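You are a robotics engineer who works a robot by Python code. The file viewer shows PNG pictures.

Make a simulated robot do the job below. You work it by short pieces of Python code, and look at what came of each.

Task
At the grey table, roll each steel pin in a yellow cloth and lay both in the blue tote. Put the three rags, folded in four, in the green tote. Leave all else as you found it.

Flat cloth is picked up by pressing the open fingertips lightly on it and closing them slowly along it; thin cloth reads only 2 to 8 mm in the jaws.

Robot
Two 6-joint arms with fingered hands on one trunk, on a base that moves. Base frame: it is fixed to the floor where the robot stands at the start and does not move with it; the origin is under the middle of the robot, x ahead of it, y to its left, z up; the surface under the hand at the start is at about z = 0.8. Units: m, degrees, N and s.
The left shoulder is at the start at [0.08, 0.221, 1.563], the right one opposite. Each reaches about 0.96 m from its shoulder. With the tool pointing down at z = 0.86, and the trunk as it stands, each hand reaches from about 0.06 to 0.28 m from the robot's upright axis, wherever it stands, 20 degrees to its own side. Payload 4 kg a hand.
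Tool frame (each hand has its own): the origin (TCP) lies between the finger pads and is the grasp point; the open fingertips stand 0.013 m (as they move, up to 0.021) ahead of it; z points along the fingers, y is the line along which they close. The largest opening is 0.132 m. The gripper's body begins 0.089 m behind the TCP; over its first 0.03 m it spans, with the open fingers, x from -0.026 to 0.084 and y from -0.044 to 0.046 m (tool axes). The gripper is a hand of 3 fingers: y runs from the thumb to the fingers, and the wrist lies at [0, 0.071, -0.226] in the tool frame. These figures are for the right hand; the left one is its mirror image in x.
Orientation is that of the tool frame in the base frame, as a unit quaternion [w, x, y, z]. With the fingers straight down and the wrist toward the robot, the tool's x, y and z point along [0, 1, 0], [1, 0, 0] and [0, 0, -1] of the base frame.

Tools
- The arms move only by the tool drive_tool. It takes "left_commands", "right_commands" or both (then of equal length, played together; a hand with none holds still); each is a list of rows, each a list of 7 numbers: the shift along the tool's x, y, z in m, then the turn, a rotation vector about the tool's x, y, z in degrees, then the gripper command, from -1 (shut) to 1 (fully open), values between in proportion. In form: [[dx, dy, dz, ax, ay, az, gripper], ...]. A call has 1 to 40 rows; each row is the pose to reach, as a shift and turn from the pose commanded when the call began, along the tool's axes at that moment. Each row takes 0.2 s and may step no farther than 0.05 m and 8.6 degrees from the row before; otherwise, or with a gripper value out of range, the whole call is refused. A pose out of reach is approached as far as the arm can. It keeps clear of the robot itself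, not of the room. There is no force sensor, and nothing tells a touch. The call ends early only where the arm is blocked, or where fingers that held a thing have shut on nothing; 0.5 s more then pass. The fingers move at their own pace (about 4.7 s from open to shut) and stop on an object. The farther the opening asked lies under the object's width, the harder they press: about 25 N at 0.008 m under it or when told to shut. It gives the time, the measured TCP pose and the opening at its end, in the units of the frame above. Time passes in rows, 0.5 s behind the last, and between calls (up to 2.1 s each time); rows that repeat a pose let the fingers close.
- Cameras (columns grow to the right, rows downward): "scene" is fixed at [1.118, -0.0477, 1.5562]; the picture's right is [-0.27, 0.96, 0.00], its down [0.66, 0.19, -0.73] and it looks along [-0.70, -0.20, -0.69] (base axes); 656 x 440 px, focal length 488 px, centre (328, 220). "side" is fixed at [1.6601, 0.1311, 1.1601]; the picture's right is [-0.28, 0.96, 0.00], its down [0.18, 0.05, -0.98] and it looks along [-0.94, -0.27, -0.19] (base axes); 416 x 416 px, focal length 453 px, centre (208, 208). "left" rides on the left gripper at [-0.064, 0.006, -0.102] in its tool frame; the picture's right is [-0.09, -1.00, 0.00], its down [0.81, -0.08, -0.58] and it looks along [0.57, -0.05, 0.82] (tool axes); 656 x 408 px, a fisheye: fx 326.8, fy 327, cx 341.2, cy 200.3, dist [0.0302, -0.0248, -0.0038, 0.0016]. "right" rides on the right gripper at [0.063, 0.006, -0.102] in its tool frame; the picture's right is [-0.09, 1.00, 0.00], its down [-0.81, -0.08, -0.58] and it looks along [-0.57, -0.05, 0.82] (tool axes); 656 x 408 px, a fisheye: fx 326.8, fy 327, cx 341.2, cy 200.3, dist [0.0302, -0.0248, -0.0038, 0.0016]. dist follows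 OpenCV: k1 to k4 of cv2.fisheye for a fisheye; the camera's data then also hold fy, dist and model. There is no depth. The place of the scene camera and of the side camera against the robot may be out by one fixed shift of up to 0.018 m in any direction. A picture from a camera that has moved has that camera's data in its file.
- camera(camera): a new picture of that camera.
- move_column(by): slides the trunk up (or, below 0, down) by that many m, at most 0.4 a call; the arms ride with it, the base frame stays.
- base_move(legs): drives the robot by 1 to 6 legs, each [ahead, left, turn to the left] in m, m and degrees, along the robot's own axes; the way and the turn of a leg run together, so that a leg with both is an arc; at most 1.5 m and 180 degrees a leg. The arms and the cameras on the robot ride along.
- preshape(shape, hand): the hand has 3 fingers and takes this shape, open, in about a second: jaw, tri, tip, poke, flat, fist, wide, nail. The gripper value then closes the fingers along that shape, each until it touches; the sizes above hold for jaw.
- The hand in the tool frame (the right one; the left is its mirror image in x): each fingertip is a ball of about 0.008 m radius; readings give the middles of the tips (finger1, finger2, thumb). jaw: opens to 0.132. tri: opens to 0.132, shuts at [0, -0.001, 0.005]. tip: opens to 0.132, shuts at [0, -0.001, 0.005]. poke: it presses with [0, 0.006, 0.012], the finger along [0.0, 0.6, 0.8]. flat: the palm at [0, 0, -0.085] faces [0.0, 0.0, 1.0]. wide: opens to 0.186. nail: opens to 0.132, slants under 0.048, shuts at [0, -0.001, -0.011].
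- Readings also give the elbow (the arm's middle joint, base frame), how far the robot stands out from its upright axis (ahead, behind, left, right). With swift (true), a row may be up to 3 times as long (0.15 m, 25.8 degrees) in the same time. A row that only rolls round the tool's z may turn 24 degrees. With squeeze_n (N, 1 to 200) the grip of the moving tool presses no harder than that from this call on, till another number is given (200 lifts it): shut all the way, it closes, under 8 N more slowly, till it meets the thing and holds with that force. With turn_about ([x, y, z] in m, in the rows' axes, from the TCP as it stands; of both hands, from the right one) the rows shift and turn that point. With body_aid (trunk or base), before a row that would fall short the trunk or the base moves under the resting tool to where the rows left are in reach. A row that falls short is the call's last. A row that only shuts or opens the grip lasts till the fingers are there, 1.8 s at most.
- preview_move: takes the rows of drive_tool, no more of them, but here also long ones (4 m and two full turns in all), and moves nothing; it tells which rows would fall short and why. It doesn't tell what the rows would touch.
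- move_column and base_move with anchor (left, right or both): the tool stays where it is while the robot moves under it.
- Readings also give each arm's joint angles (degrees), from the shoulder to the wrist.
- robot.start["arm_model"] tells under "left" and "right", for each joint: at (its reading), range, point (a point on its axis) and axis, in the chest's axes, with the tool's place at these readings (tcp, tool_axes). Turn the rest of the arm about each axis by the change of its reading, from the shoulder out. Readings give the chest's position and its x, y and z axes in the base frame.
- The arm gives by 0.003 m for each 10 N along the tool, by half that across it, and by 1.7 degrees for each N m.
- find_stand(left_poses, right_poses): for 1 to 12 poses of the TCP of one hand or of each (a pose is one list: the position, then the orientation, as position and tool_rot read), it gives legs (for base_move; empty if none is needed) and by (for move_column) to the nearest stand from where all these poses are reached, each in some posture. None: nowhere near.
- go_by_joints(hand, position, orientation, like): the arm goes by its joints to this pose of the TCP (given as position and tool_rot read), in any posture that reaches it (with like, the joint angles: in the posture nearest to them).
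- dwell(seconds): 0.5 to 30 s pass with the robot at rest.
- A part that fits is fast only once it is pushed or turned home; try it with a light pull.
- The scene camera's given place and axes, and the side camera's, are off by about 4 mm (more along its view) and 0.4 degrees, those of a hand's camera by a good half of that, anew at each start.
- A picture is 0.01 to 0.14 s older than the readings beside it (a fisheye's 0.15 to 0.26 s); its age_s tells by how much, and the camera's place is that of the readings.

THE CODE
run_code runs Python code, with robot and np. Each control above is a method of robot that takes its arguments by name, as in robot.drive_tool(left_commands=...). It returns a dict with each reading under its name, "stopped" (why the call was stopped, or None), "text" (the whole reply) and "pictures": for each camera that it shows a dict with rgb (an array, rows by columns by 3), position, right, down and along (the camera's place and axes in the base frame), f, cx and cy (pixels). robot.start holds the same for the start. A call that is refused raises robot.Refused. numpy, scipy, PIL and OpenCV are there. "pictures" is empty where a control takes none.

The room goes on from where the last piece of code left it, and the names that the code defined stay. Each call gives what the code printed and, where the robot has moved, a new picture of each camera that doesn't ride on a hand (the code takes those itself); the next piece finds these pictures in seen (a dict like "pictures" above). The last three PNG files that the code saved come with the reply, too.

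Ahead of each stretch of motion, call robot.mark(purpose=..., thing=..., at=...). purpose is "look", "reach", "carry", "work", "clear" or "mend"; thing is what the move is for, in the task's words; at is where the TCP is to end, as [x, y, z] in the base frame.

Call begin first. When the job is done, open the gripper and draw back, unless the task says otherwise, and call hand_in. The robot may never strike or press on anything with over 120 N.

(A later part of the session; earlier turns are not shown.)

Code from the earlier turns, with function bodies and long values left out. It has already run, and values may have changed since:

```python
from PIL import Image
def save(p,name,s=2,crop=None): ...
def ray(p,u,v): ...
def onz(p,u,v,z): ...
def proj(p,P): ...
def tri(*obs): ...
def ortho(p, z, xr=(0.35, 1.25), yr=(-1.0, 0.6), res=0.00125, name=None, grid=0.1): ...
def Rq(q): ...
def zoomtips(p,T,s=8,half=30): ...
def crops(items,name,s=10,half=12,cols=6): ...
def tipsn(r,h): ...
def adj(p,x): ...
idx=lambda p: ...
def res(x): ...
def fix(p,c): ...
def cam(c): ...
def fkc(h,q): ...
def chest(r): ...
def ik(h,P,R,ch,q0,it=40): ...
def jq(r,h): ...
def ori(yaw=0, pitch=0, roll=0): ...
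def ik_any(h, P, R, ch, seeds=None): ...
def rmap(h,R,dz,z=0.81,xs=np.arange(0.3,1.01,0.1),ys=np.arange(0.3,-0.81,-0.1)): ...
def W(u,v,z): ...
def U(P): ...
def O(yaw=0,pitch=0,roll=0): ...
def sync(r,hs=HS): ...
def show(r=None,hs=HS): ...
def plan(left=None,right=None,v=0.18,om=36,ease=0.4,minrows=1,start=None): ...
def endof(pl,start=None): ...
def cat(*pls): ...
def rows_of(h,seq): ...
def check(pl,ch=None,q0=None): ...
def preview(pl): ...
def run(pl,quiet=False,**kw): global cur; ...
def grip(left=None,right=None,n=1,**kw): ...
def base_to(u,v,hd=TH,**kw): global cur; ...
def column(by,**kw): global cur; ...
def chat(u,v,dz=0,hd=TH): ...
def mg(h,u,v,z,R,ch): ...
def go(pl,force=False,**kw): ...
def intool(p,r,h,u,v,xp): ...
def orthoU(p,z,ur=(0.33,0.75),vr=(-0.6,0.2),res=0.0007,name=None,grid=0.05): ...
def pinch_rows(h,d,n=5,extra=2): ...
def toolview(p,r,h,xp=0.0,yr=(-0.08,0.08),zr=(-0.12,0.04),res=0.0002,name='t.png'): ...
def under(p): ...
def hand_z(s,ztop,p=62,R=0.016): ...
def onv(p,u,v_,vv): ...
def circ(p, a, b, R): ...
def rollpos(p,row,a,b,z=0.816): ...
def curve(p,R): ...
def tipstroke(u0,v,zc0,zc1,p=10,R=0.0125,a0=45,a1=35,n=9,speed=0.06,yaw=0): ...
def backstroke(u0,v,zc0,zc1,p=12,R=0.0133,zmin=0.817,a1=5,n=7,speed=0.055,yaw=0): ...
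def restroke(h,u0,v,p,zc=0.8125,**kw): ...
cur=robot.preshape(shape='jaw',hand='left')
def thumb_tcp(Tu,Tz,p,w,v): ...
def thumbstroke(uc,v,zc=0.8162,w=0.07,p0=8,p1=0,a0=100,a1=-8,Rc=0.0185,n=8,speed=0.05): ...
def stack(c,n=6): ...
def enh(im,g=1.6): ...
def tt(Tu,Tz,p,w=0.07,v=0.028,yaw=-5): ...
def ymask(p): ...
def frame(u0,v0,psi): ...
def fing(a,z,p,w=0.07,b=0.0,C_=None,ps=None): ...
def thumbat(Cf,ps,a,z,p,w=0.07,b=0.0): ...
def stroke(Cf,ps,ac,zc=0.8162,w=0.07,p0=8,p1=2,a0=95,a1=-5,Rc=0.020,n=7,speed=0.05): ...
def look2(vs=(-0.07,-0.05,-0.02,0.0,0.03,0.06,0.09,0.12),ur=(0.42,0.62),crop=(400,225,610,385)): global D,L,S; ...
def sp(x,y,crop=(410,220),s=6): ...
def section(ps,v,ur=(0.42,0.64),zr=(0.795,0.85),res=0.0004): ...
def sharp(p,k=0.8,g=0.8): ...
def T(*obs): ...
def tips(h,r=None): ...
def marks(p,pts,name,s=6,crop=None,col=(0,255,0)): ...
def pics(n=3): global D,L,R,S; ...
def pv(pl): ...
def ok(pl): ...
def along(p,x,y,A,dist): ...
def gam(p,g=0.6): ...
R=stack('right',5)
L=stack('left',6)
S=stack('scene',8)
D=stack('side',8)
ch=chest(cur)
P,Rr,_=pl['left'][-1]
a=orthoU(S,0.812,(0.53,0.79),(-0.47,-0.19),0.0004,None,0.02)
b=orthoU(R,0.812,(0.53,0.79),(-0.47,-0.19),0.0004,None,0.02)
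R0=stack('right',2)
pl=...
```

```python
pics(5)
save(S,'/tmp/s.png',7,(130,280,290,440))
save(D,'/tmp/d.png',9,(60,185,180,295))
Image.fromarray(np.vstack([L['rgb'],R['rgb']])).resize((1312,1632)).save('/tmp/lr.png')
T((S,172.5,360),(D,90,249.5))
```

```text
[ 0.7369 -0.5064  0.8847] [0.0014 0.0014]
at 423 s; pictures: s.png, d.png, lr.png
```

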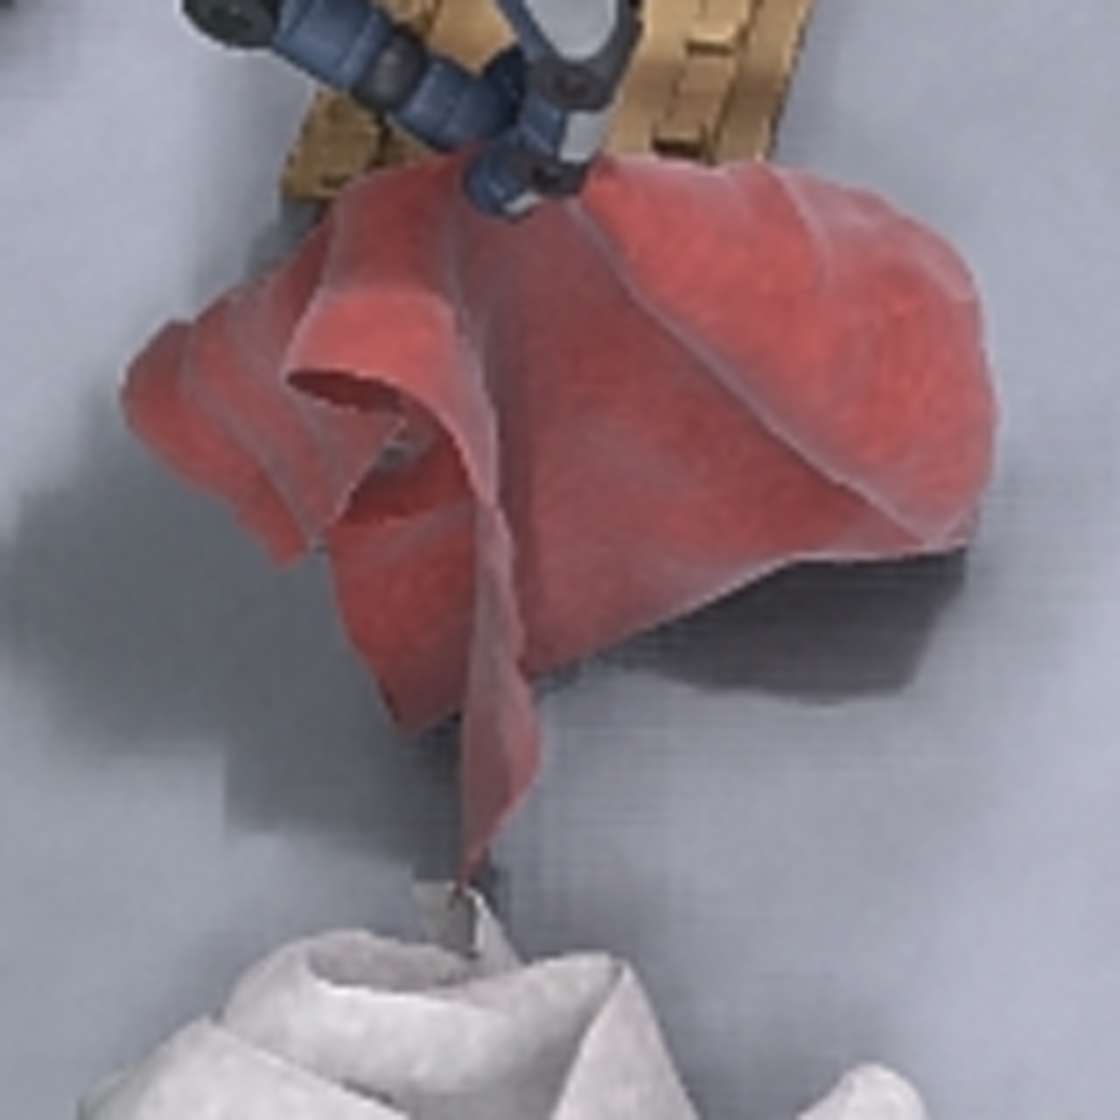

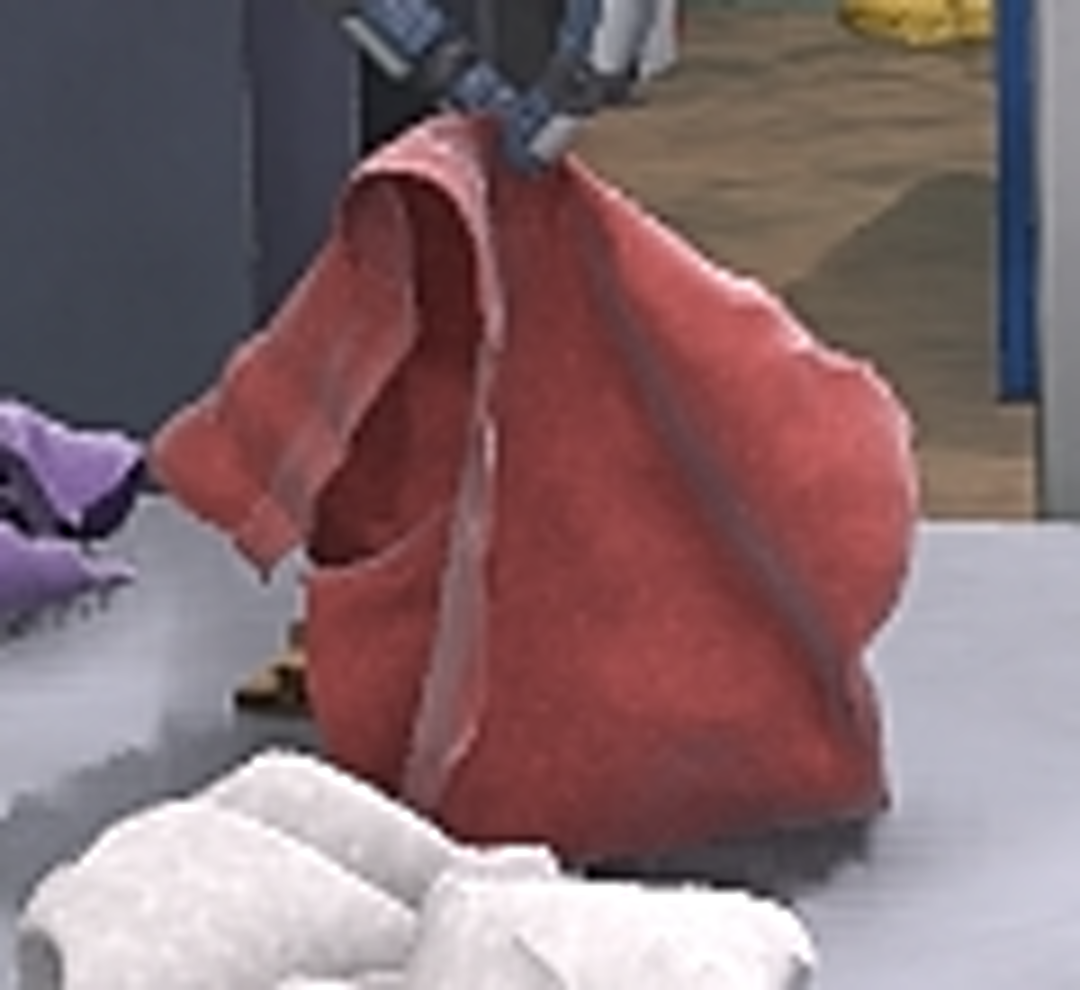

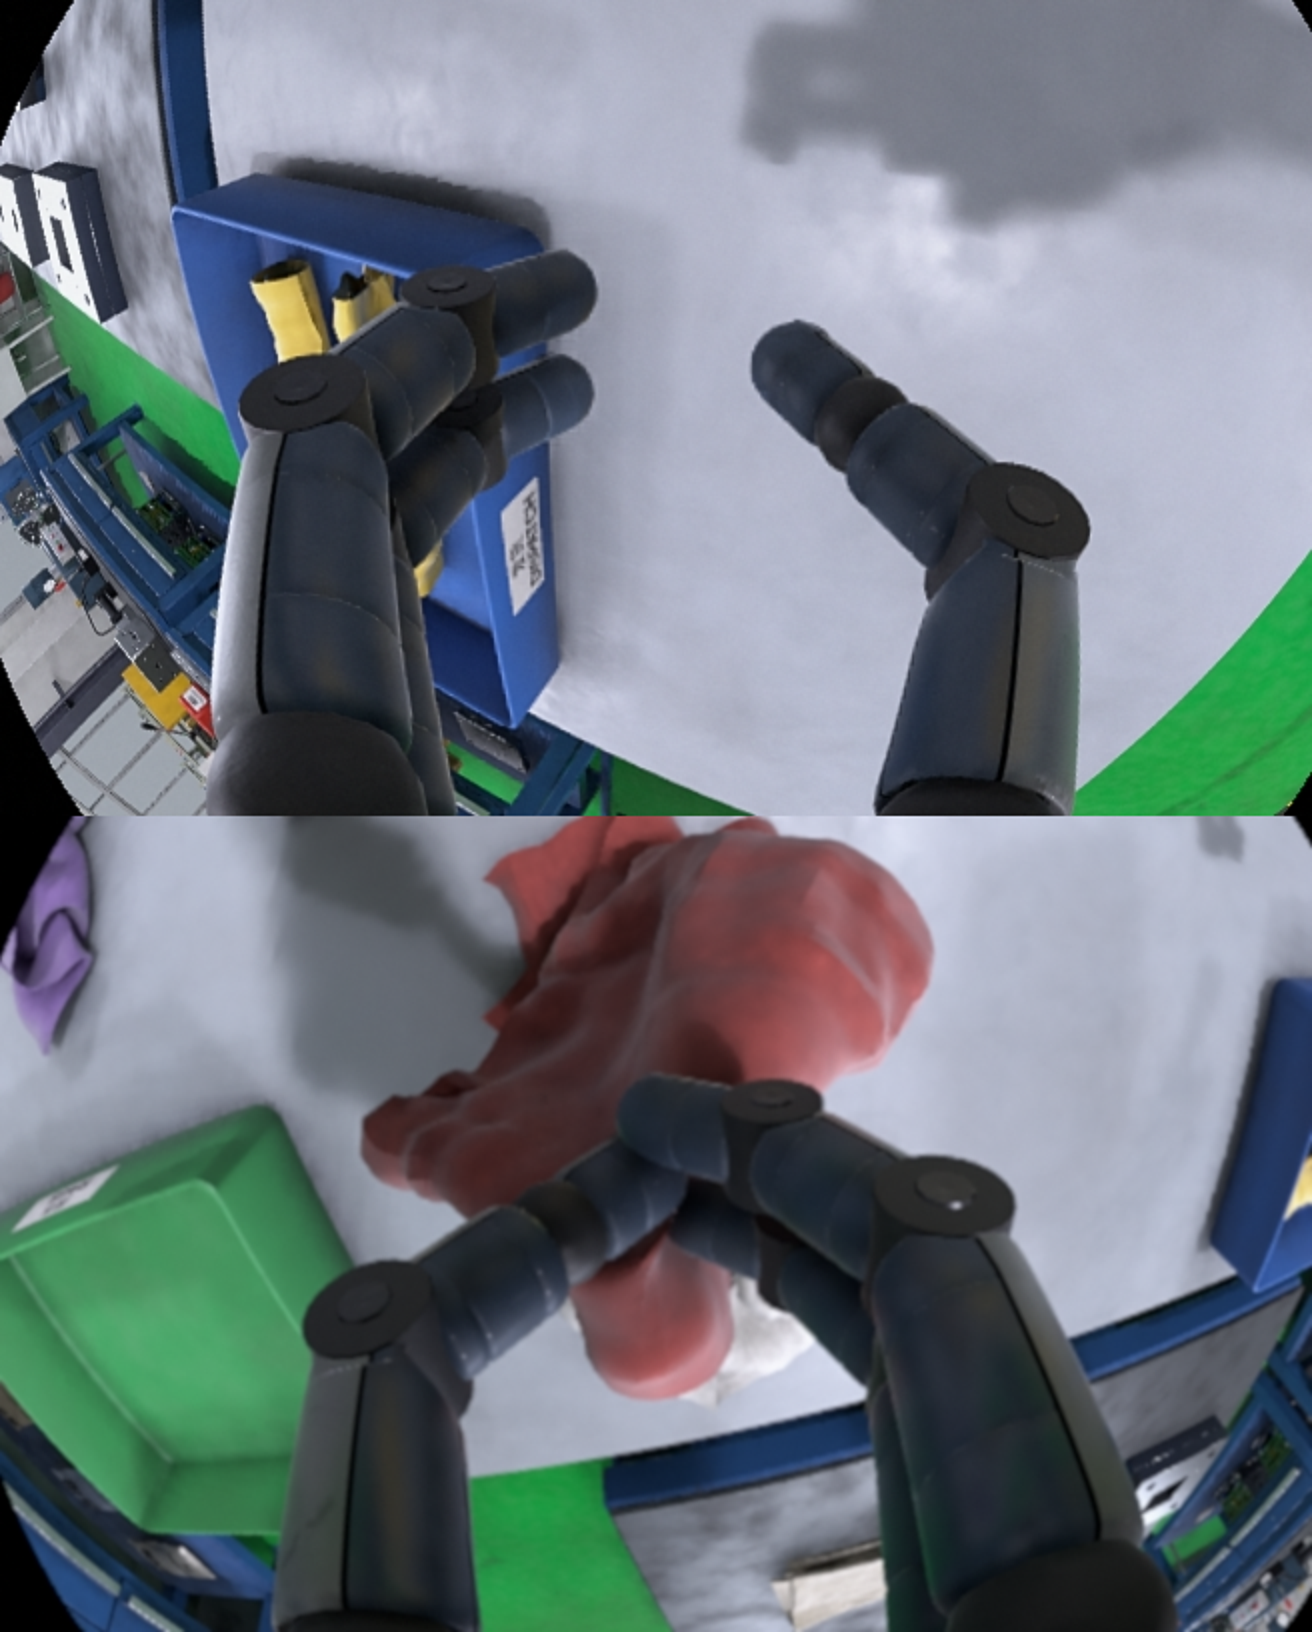

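```python
robot.mark(purpose='mend',thing='red rag (came open; refold)',at=list(W(0.635,-0.235,0.965)))
pl=plan(right=[(W(0.665,-0.35,1.0),O(82,24),0,0.12),(W(0.64,-0.215,0.992),O(80,33),0,0.12),(W(0.635,-0.232,0.962),O(80,28),0,0.08)],
        left=[(W(0.62,-0.01,0.94),O(0,24),0.028),(W(0.62,0.04,0.94),O(0,24),0.028),(W(0.62,0.045,0.94),O(0,24),0.028)])
go(pl)
pics(3)
save(S,'/tmp/s.png',5,(230,240,440,430))
save(D,'/tmp/d.png',7,(130,185,280,305))
save(R,'/tmp/r.png',2)
```

```text
left 15 rows margins [8, 8, 8, 8, 8, 8, 8, 8, 8, 8, 9, 9, 9, 9, 9] q end [  26.  -15.  106.   -7. -106.  -27.] maxdq 2
right 15 rows margins [4, 3, 3, 3, 3, 4, 4, 5, 6, 7, 9, 9, 9, 10, 10] q end [ -40.   -1.   96.   -8. -104.  -40.] maxdq 5
NOTE ["left joints allow a turn about the tool's z of: [100.0, -150.0]", "right joints allow a turn about the tool's z of: [220.0, -120.0]"]
t 426.2 stopped None base [0.3008, -0.2602, 9.1] chest z 1.5773
  left uvz [0.6206 0.0459 0.9395] err mm [ 0.6  0.9 -0.5] deg [-0.1  0.2  0.1] w 0.0281 tips [[-0.0117, 0.0216, 0.0053], [0.0121, 0.022, 0.0051], [-0.0001, -0.023, 0.0042]] q [26.0, -14.6, 0.0, 105.9, -7.3, -105.8, -27.5]
  right uvz [ 0.6351 -0.2313  0.9617] err mm [ 0.1  0.7 -0.3] deg [-0.1  0.   0.1] w 0.0 tips [[0.0122, -0.003, 0.0023], [-0.0115, 0.0018, 0.0049], [-0.0001, -0.0093, 0.0016]] q [-40.7, -0.6, 0.0, 95.7, -7.8, -104.5, -40.2]
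at 426 s; pictures: scene, side, s.png, d.png, r.png
```

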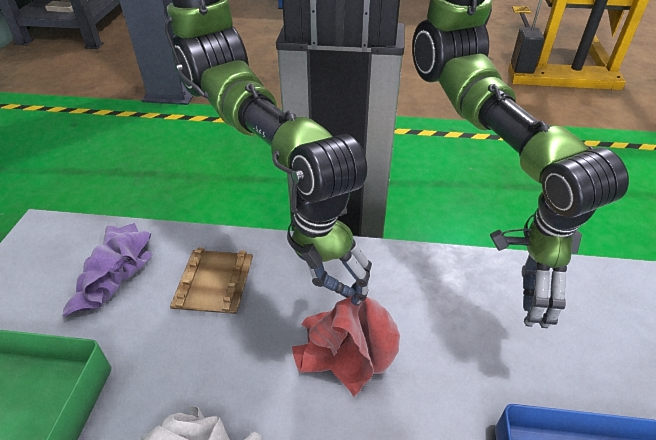

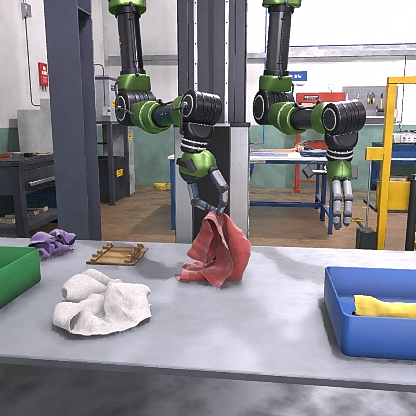

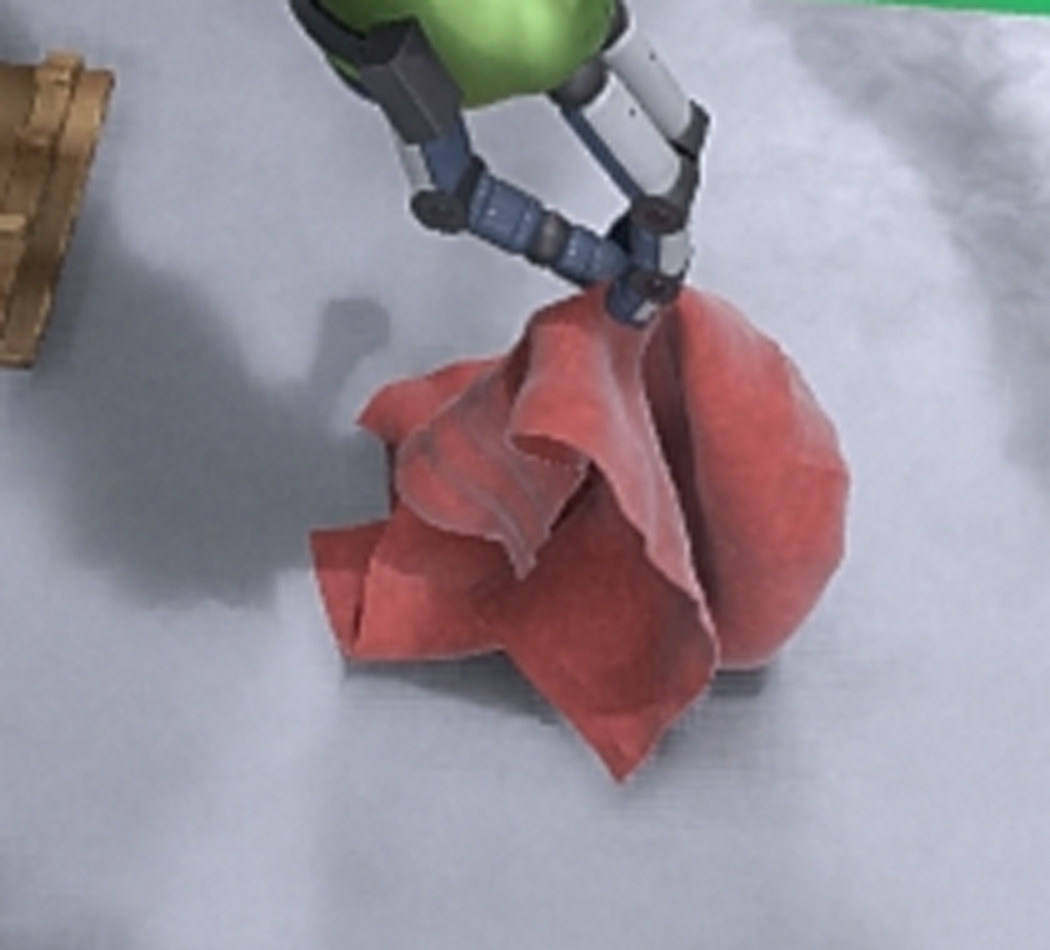

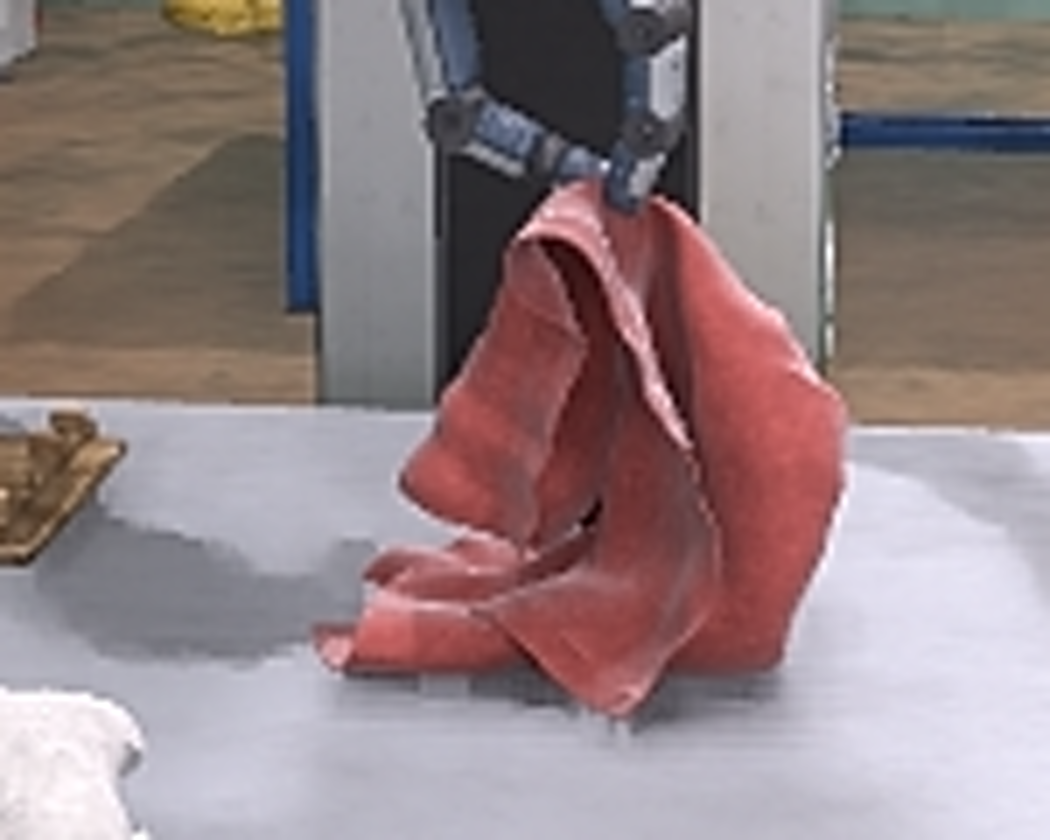

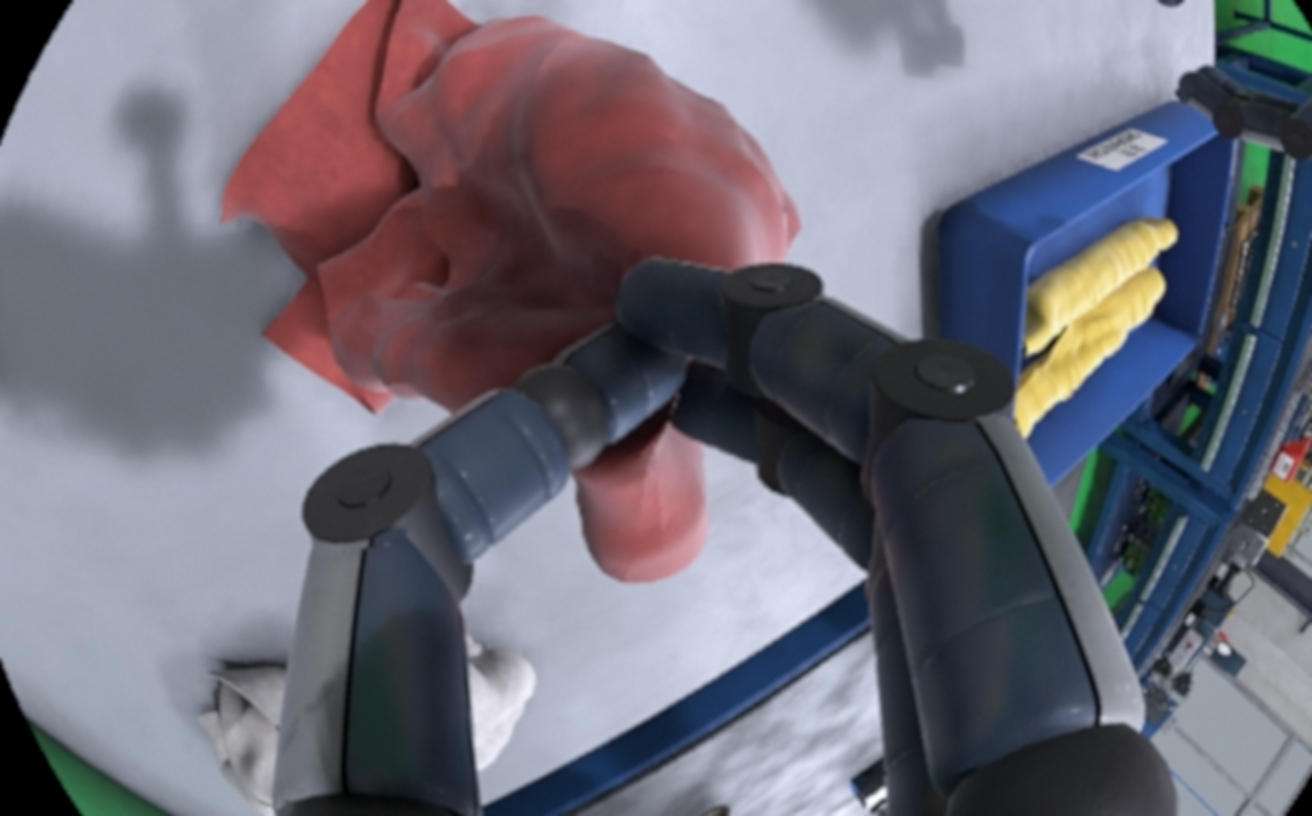

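```python
print('Y');Y=T((S,354,396.4),(D,219.3,287))
robot.mark(purpose='mend',thing='red rag (came open; refold)',at=list(W(0.585,-0.235,0.862)))
pl=plan(right=[(W(0.612,-0.232,0.91),O(74,18),0,0.1),(W(0.588,-0.235,0.862),O(66,8),0,0.1)])
P,Rr,_=pl['right'][-1]
pl['right']+=[(P,Rr,0.026)]*3
go(pl,quiet=True)
robot.mark(purpose='reach',thing='red rag (corner)',at=list(W(0.70,-0.19,0.86)))
pl=plan(right=[(W(0.588,-0.27,0.905),O(55,17),0.026),(W(0.60,-0.38,0.915),O(25,19),0.026),(W(0.62,-0.45,0.905),O(0,17),0.026)],
        left=[(W(0.635,0.01,0.93),O(-4,22),0.024),(W(0.67,-0.09,0.90),O(-14,16),0.024),(W(0.70,-0.19,0.862),O(-25,9),0.024)])
go(pl)
pics(3)
save(S,'/tmp/s.png',5,(230,240,440,430))
save(D,'/tmp/d.png',7,(130,215,280,305))
save(L,'/tmp/l.png',2)
```

```text
Y
[ 0.724  -0.2203  0.807 ] [0.0003 0.0003]
right 11 rows margins [10, 9, 9, 8, 7, 7, 7, 7, 7, 7, 7] q end [ -50.    8.   69.   -8. -108.  -15.] maxdq 5
NOTE ["right joints allow a turn about the tool's z of: [190.0, -150.0]"]
left 12 rows margins [8, 8, 8, 7, 6, 6, 5, 5, 5, 5, 6, 7] q end [ -18.    8.   69.   -4. -108.   -7.] maxdq 7
right 12 rows margins [6, 4, 5, 5, 5, 5, 6, 6, 6, 6, 6, 6] q end [ -14.  -14.  100.    6. -108.   15.] maxdq 9
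NOTE ["left joints allow a turn about the tool's z of: [160.0, -180.0]", "right joints allow a turn about the tool's z of: [140.0, -190.0]"]
t 433.0 stopped None base [0.3008, -0.2602, 9.1] chest z 1.5773
  left uvz [ 0.7011 -0.1901  0.862 ] err mm [ 1.1 -0.1 -0. ] deg [-0.2  0.  -0.1] w 0.0234 tips [[-0.012, 0.0206, 0.0056], [0.0121, 0.0199, 0.0045], [0.0005, -0.0211, 0.0035]] q [-17.7, 7.6, 0.0, 69.4, -4.1, -107.7, -8.1]
  right uvz [ 0.6205 -0.45    0.9052] err mm [ 0.5 -0.   0.2] deg [0.  0.4 0.1] w 0.0263 tips [[0.0117, 0.0212, 0.0051], [-0.0116, 0.0207, 0.005], [-0.0002, -0.0223, 0.0042]] q [-14.3, -13.4, 0.0, 99.4, 6.1, -108.4, 15.5]
at 433 s; pictures: scene, side, s.png, d.png, l.png
```

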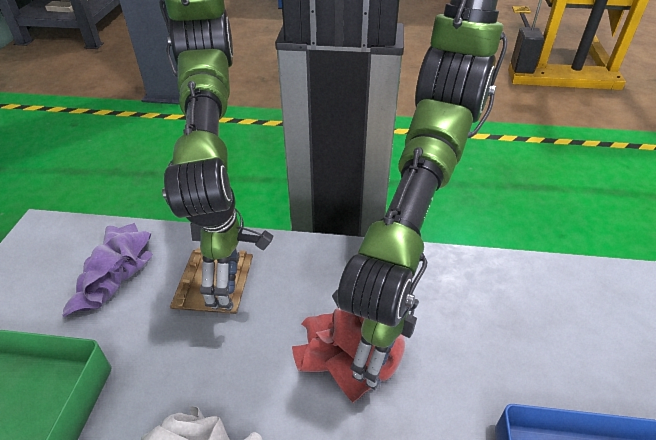

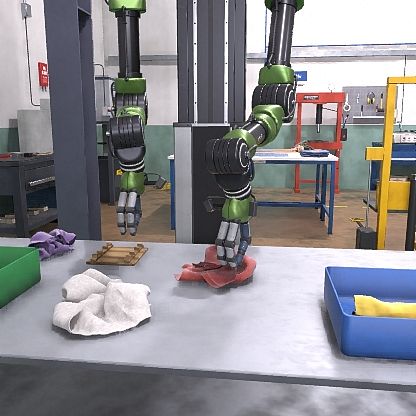

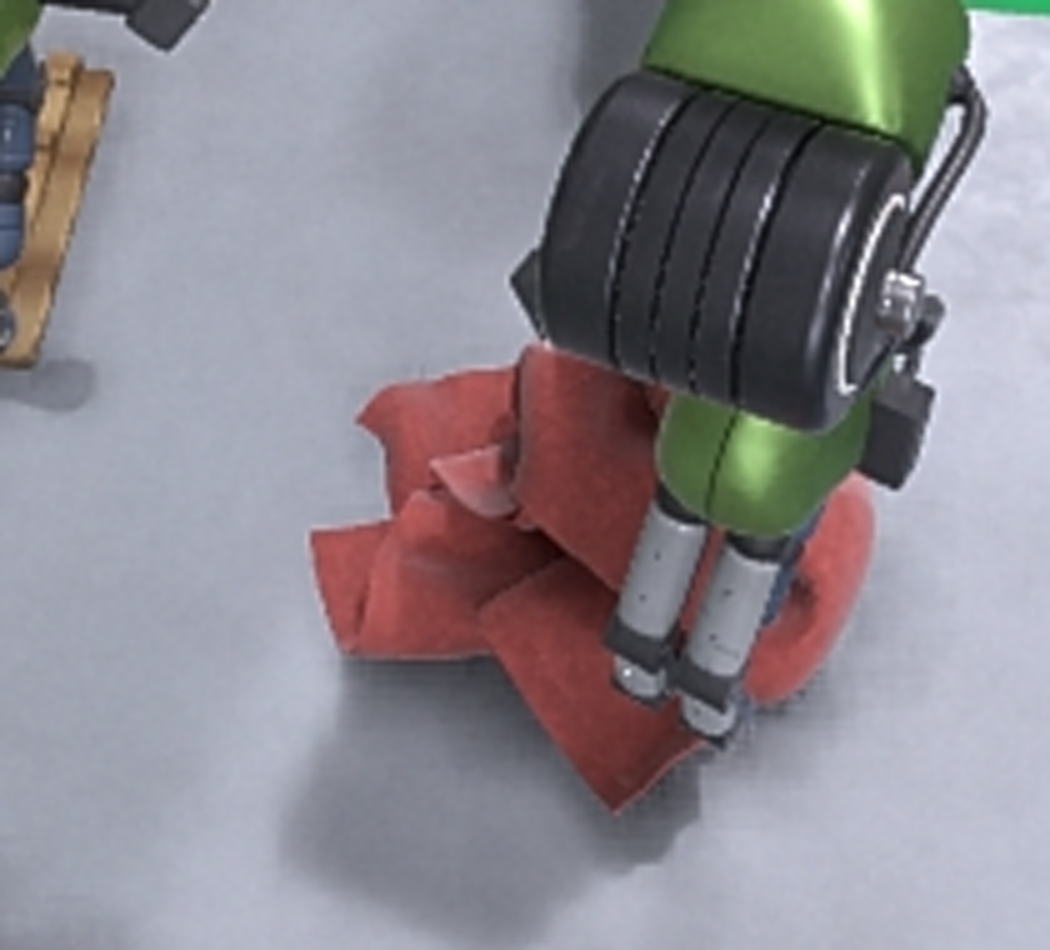

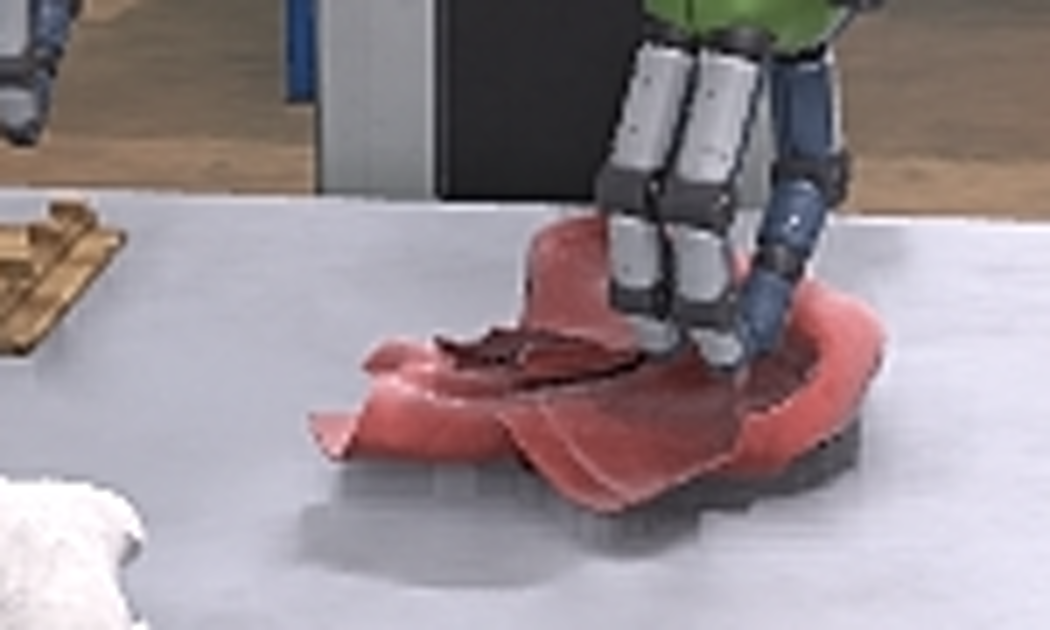

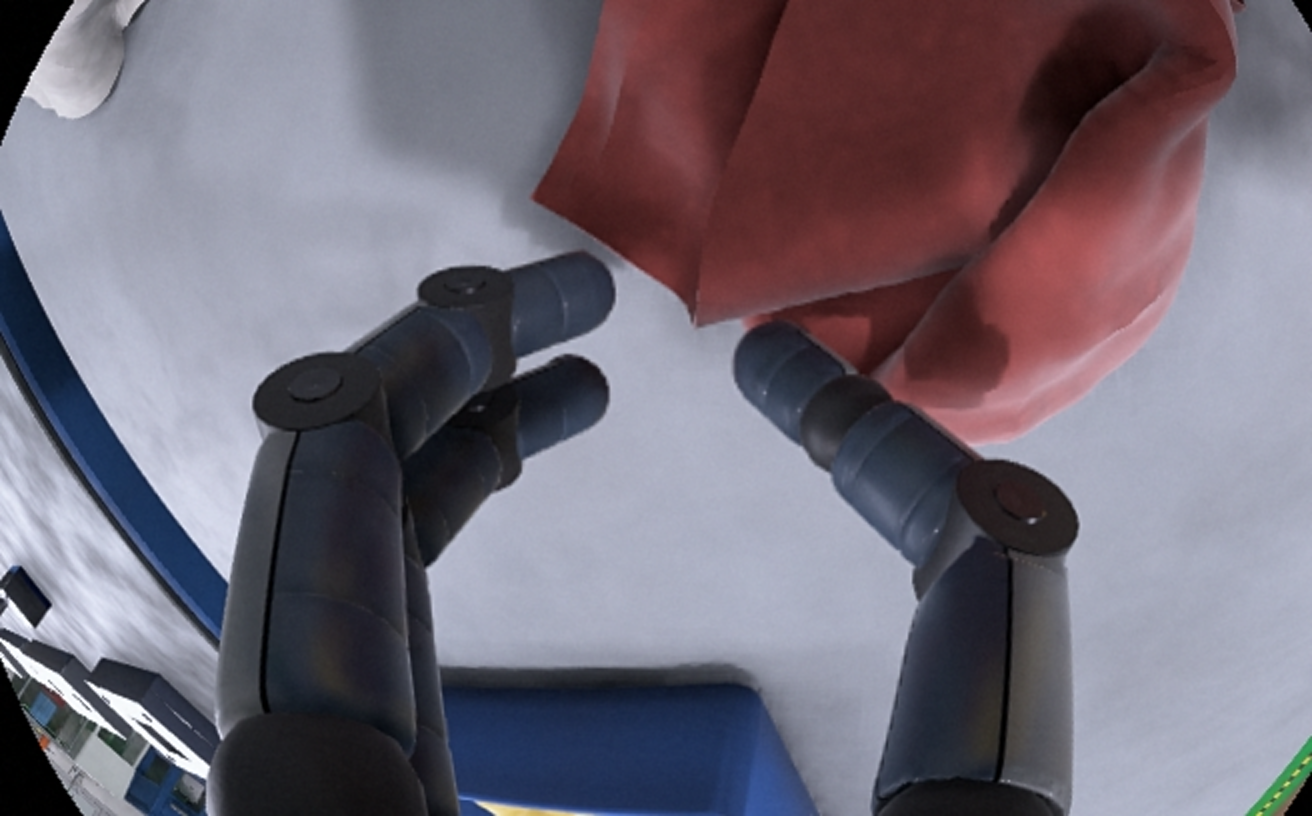

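```python
print('Y');Y=T((L,266.5,99),(S,353,402.4),(D,218.1,288.1))
print('X');X=T((S,316,332.4),(D,192.1,263.6))
print('Y2');Y2=T((S,292,346.6),(D,174,274.3))
print('kink');T((L,348.5,162),(D,235.5,279))
print([U(onz(L,a/2,b/2,0.81)).round(3).tolist() for a,b in ((575,120),(600,10),(620,258),(690,310),(715,200),(780,10))])
def tipsat(P,Rm,w,h='left'):
    g=w/2+0.0085
    return [P+Rm@np.array(t) for t in ((0.012,g,0.005),(-0.012,g,0.005),(0,-g-0.001,0.004))]
P=W(0.712,-0.224,0.8135);Rm=O(-25,0)
marks(L,tipsat(P,Rm,0.024),'/tmp/l.png',2)
print([mg('left',0.712,-0.224,0.8135,O(y,p),chest(cur)) for y,p in ((-25,0),(-25,3),(-40,0),(-10,0))])
```

```text
Y
[ 0.737  -0.2213  0.8102] [0.0007 0.0009 0.0008]
X
[ 0.6222 -0.2971  0.8248] [0.0003 0.0003]
Y2
[ 0.6417 -0.3381  0.8023] [0.0004 0.0004]
kink
[ 0.7055 -0.1833  0.8218] [0.0027 0.0027]
[[0.719, -0.236, 0.81], [0.704, -0.258, 0.81], [0.722, -0.199, 0.81], [0.709, -0.18, 0.81], [0.694, -0.206, 0.81], [0.665, -0.245, 0.81]]
[20, 18, 20, 20]
at 433 s; pictures: l.png
```

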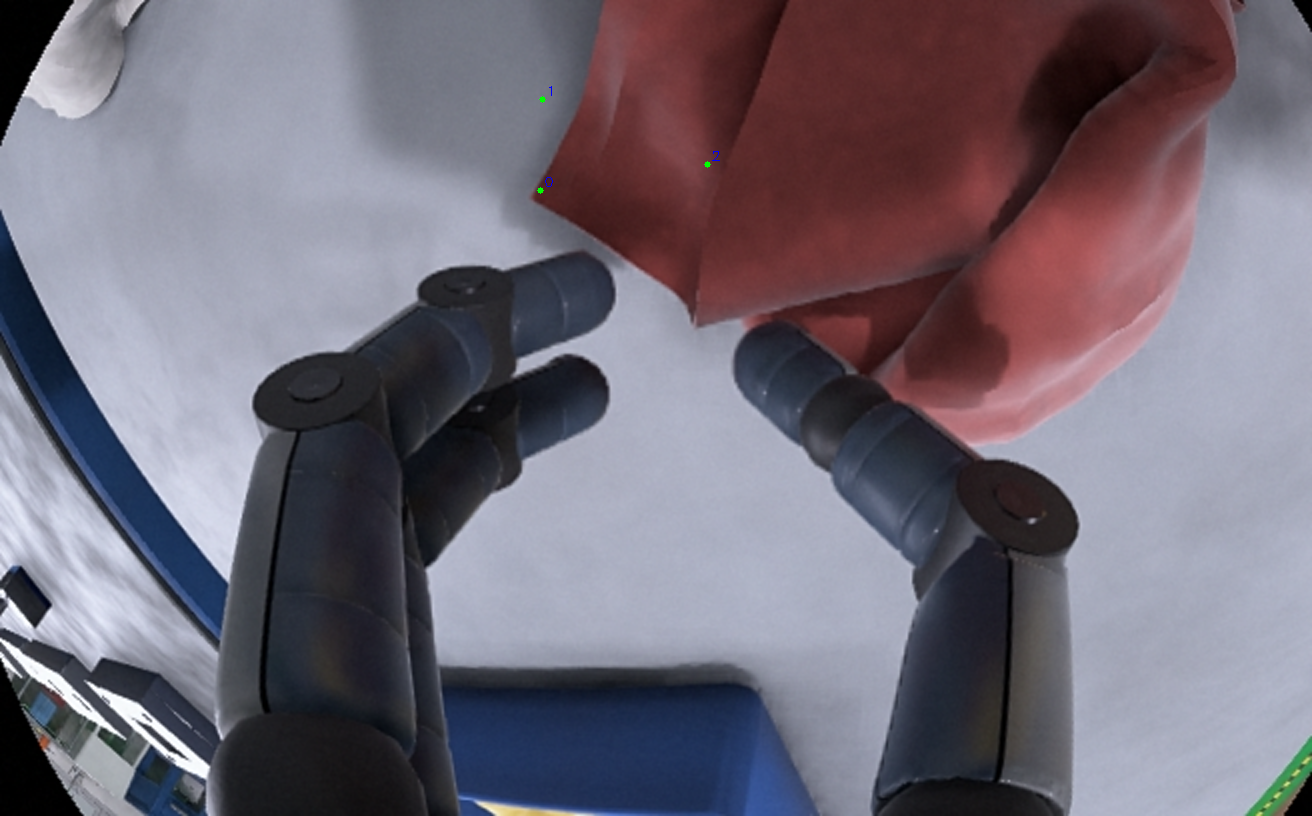

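```python
robot.mark(purpose='reach',thing='red rag (corner)',at=list(W(0.714,-0.226,0.8135)))
pl=plan(left=[(W(0.717,-0.224,0.838),O(-33,4),0.022,0.1),(W(0.714,-0.226,0.8135),O(-35,0),0.022,0.06)])
go(pl,quiet=True)
run({'left':pinch_rows('left',W(-0.004,0.003,0),4,1)},squeeze_n=20,quiet=True)
robot.mark(purpose='work',thing='red rag (spread)',at=list(W(0.705,-0.19,0.86)))
pl=plan(left=[(W(0.709,-0.218,0.835),O(-33,4),0,0.07),(W(0.705,-0.19,0.86),O(-25,9),0,0.1)])
go(pl)
pics(3)
save(S,'/tmp/s.png',5,(230,240,440,430))
save(D,'/tmp/d.png',7,(130,215,280,305))
save(L,'/tmp/l.png',2)
```

```text
left 7 rows margins [7, 8, 10, 12, 15, 18, 19] q end [-24.  28.  28.  -8. -95. -10.] maxdq 8
NOTE ["left joints allow a turn about the tool's z of: [160.0, -190.0]"]
NOTE ["left joints allow a turn about the tool's z of: [160.0, -190.0]"]
left 6 rows margins [17, 14, 11, 9, 8, 7] q end [ -18.    8.   68.   -4. -107.   -8.] maxdq 10
NOTE ["left joints allow a turn about the tool's z of: [160.0, -180.0]"]
t 438.4 stopped None base [0.3008, -0.2602, 9.1] chest z 1.5773
  left uvz [ 0.7049 -0.1893  0.8602] err mm [-0.1  0.7  0.2] deg [-0.4  0.2 -0.1] w 0.0011 tips [[-0.0114, -0.0022, 0.002], [0.0119, 0.0036, 0.0048], [0.0, -0.0097, 0.0014]] q [-17.4, 8.3, 0.0, 68.1, -4.1, -107.1, -8.5]
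at 438 s; pictures: scene, side, s.png, d.png, l.png
```

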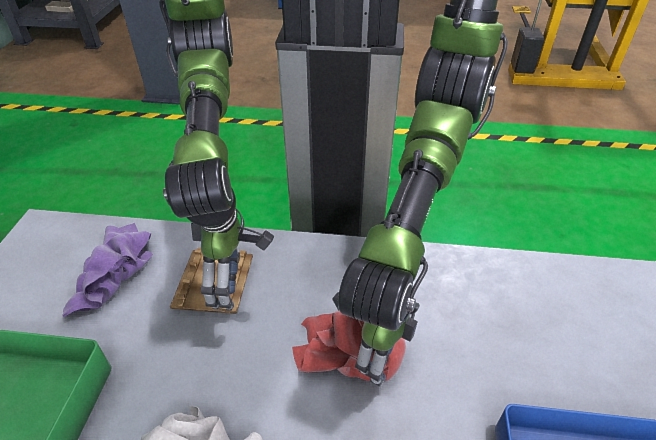

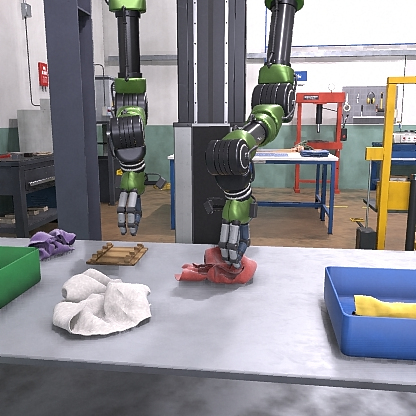

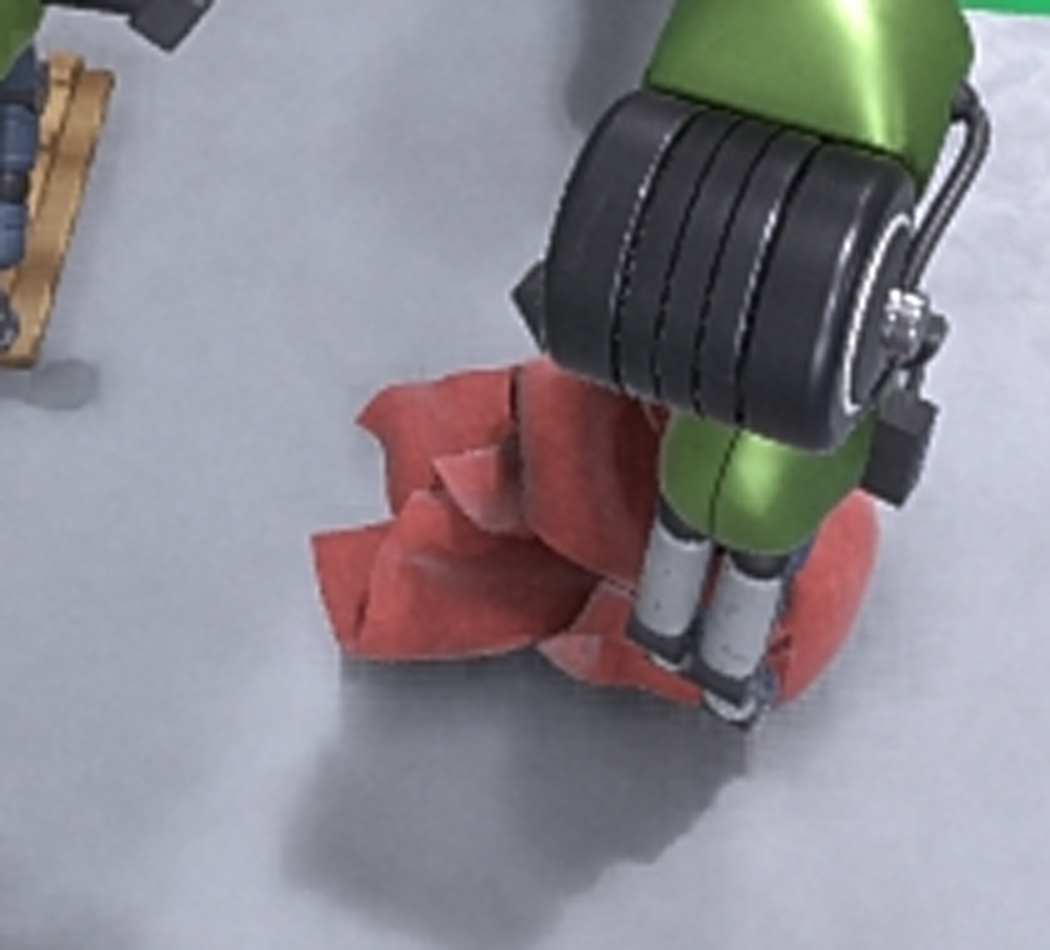

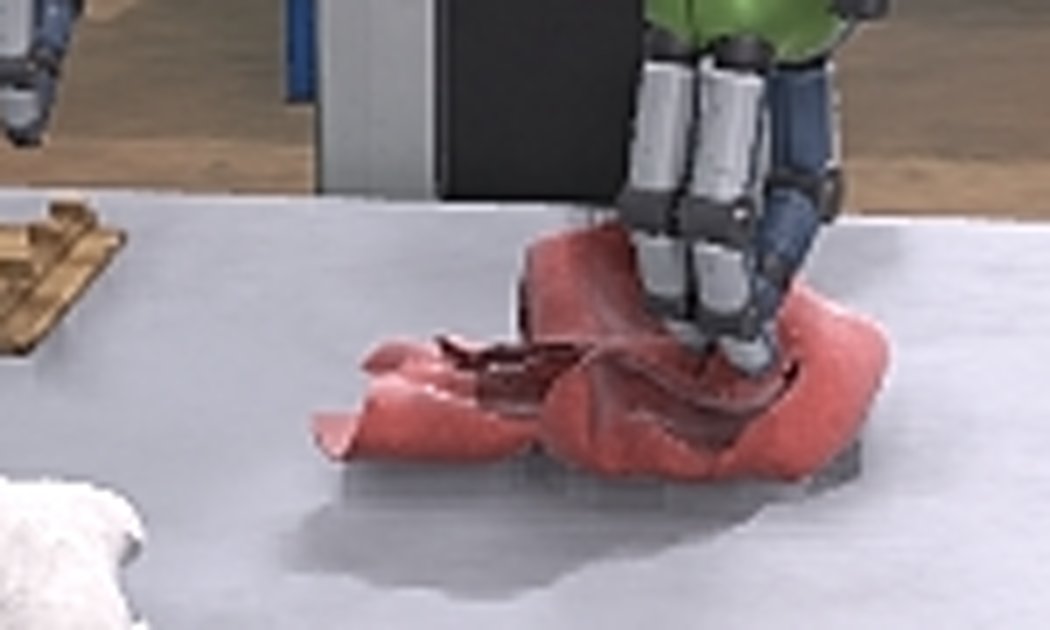

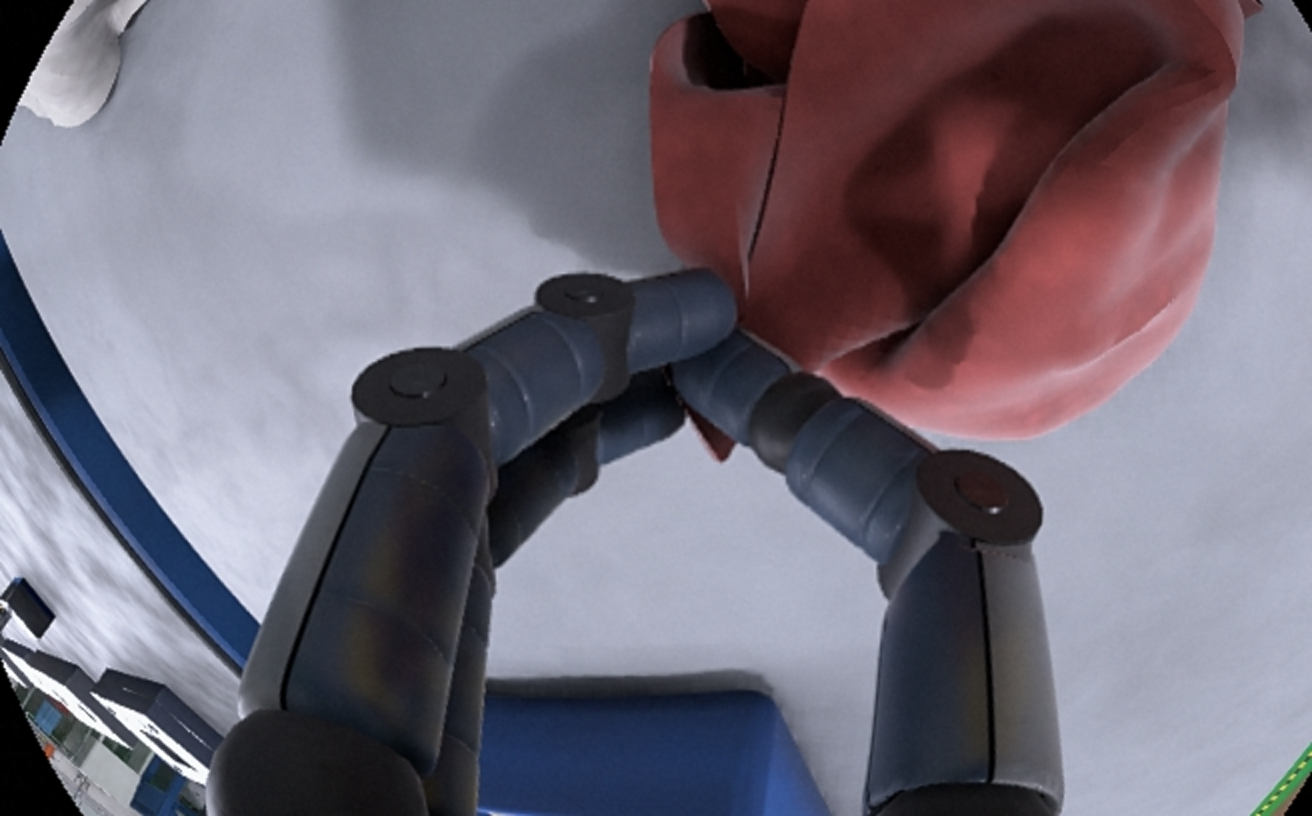

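```python
robot.mark(purpose='work',thing='red rag (spread)',at=list(W(0.68,-0.075,0.885)))
pl=plan(left=[(W(0.695,-0.13,0.875),O(-12,12),0,0.1),(W(0.68,-0.075,0.885),O(0,14),0,0.1)],
        right=[(W(0.635,-0.41,0.895),O(0,15),0.024),(W(0.655,-0.355,0.87),O(0,10),0.024)])
go(pl)
pics(3)
save(S,'/tmp/s.png',4,(220,240,490,430))
save(D,'/tmp/d.png',6,(130,205,305,305))
Image.fromarray(np.vstack([L['rgb'],R['rgb']])).resize((1312,1632)).save('/tmp/lr.png')
```

```text
left 9 rows margins [7, 7, 6, 6, 6, 5, 5, 5, 5] q end [   0.   -3.   86.   -0. -109.   -1.] maxdq 3
right 9 rows margins [6, 6, 6, 6, 6, 6, 7, 8, 8] q end [ -26.    2.   78.   13. -107.   27.] maxdq 5
NOTE ["left joints allow a turn about the tool's z of: [160.0, -170.0]", "right joints allow a turn about the tool's z of: [140.0, -200.0]"]
t 440.8 stopped None base [0.3008, -0.2602, 9.1] chest z 1.5773
  left uvz [ 0.6807 -0.0737  0.8848] err mm [ 0.7  1.3 -0.2] deg [ 0.  -0.   0.1] w 0.0011 tips [[-0.0114, -0.0021, 0.0027], [0.0119, 0.0036, 0.0048], [0.0, -0.0097, 0.0014]] q [0.7, -2.7, 0.0, 85.7, -0.6, -108.9, -1.3]
  right uvz [ 0.655  -0.3536  0.8697] err mm [ 0.   1.4 -0.3] deg [0.  0.1 0. ] w 0.0241 tips [[0.0114, 0.0193, 0.0056], [-0.0112, 0.0196, 0.004], [0.0, -0.0208, 0.0035]] q [-25.9, 2.2, 0.0, 77.3, 13.4, -106.5, 27.2]
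at 441 s; pictures: scene, side, s.png, d.png, lr.png
```

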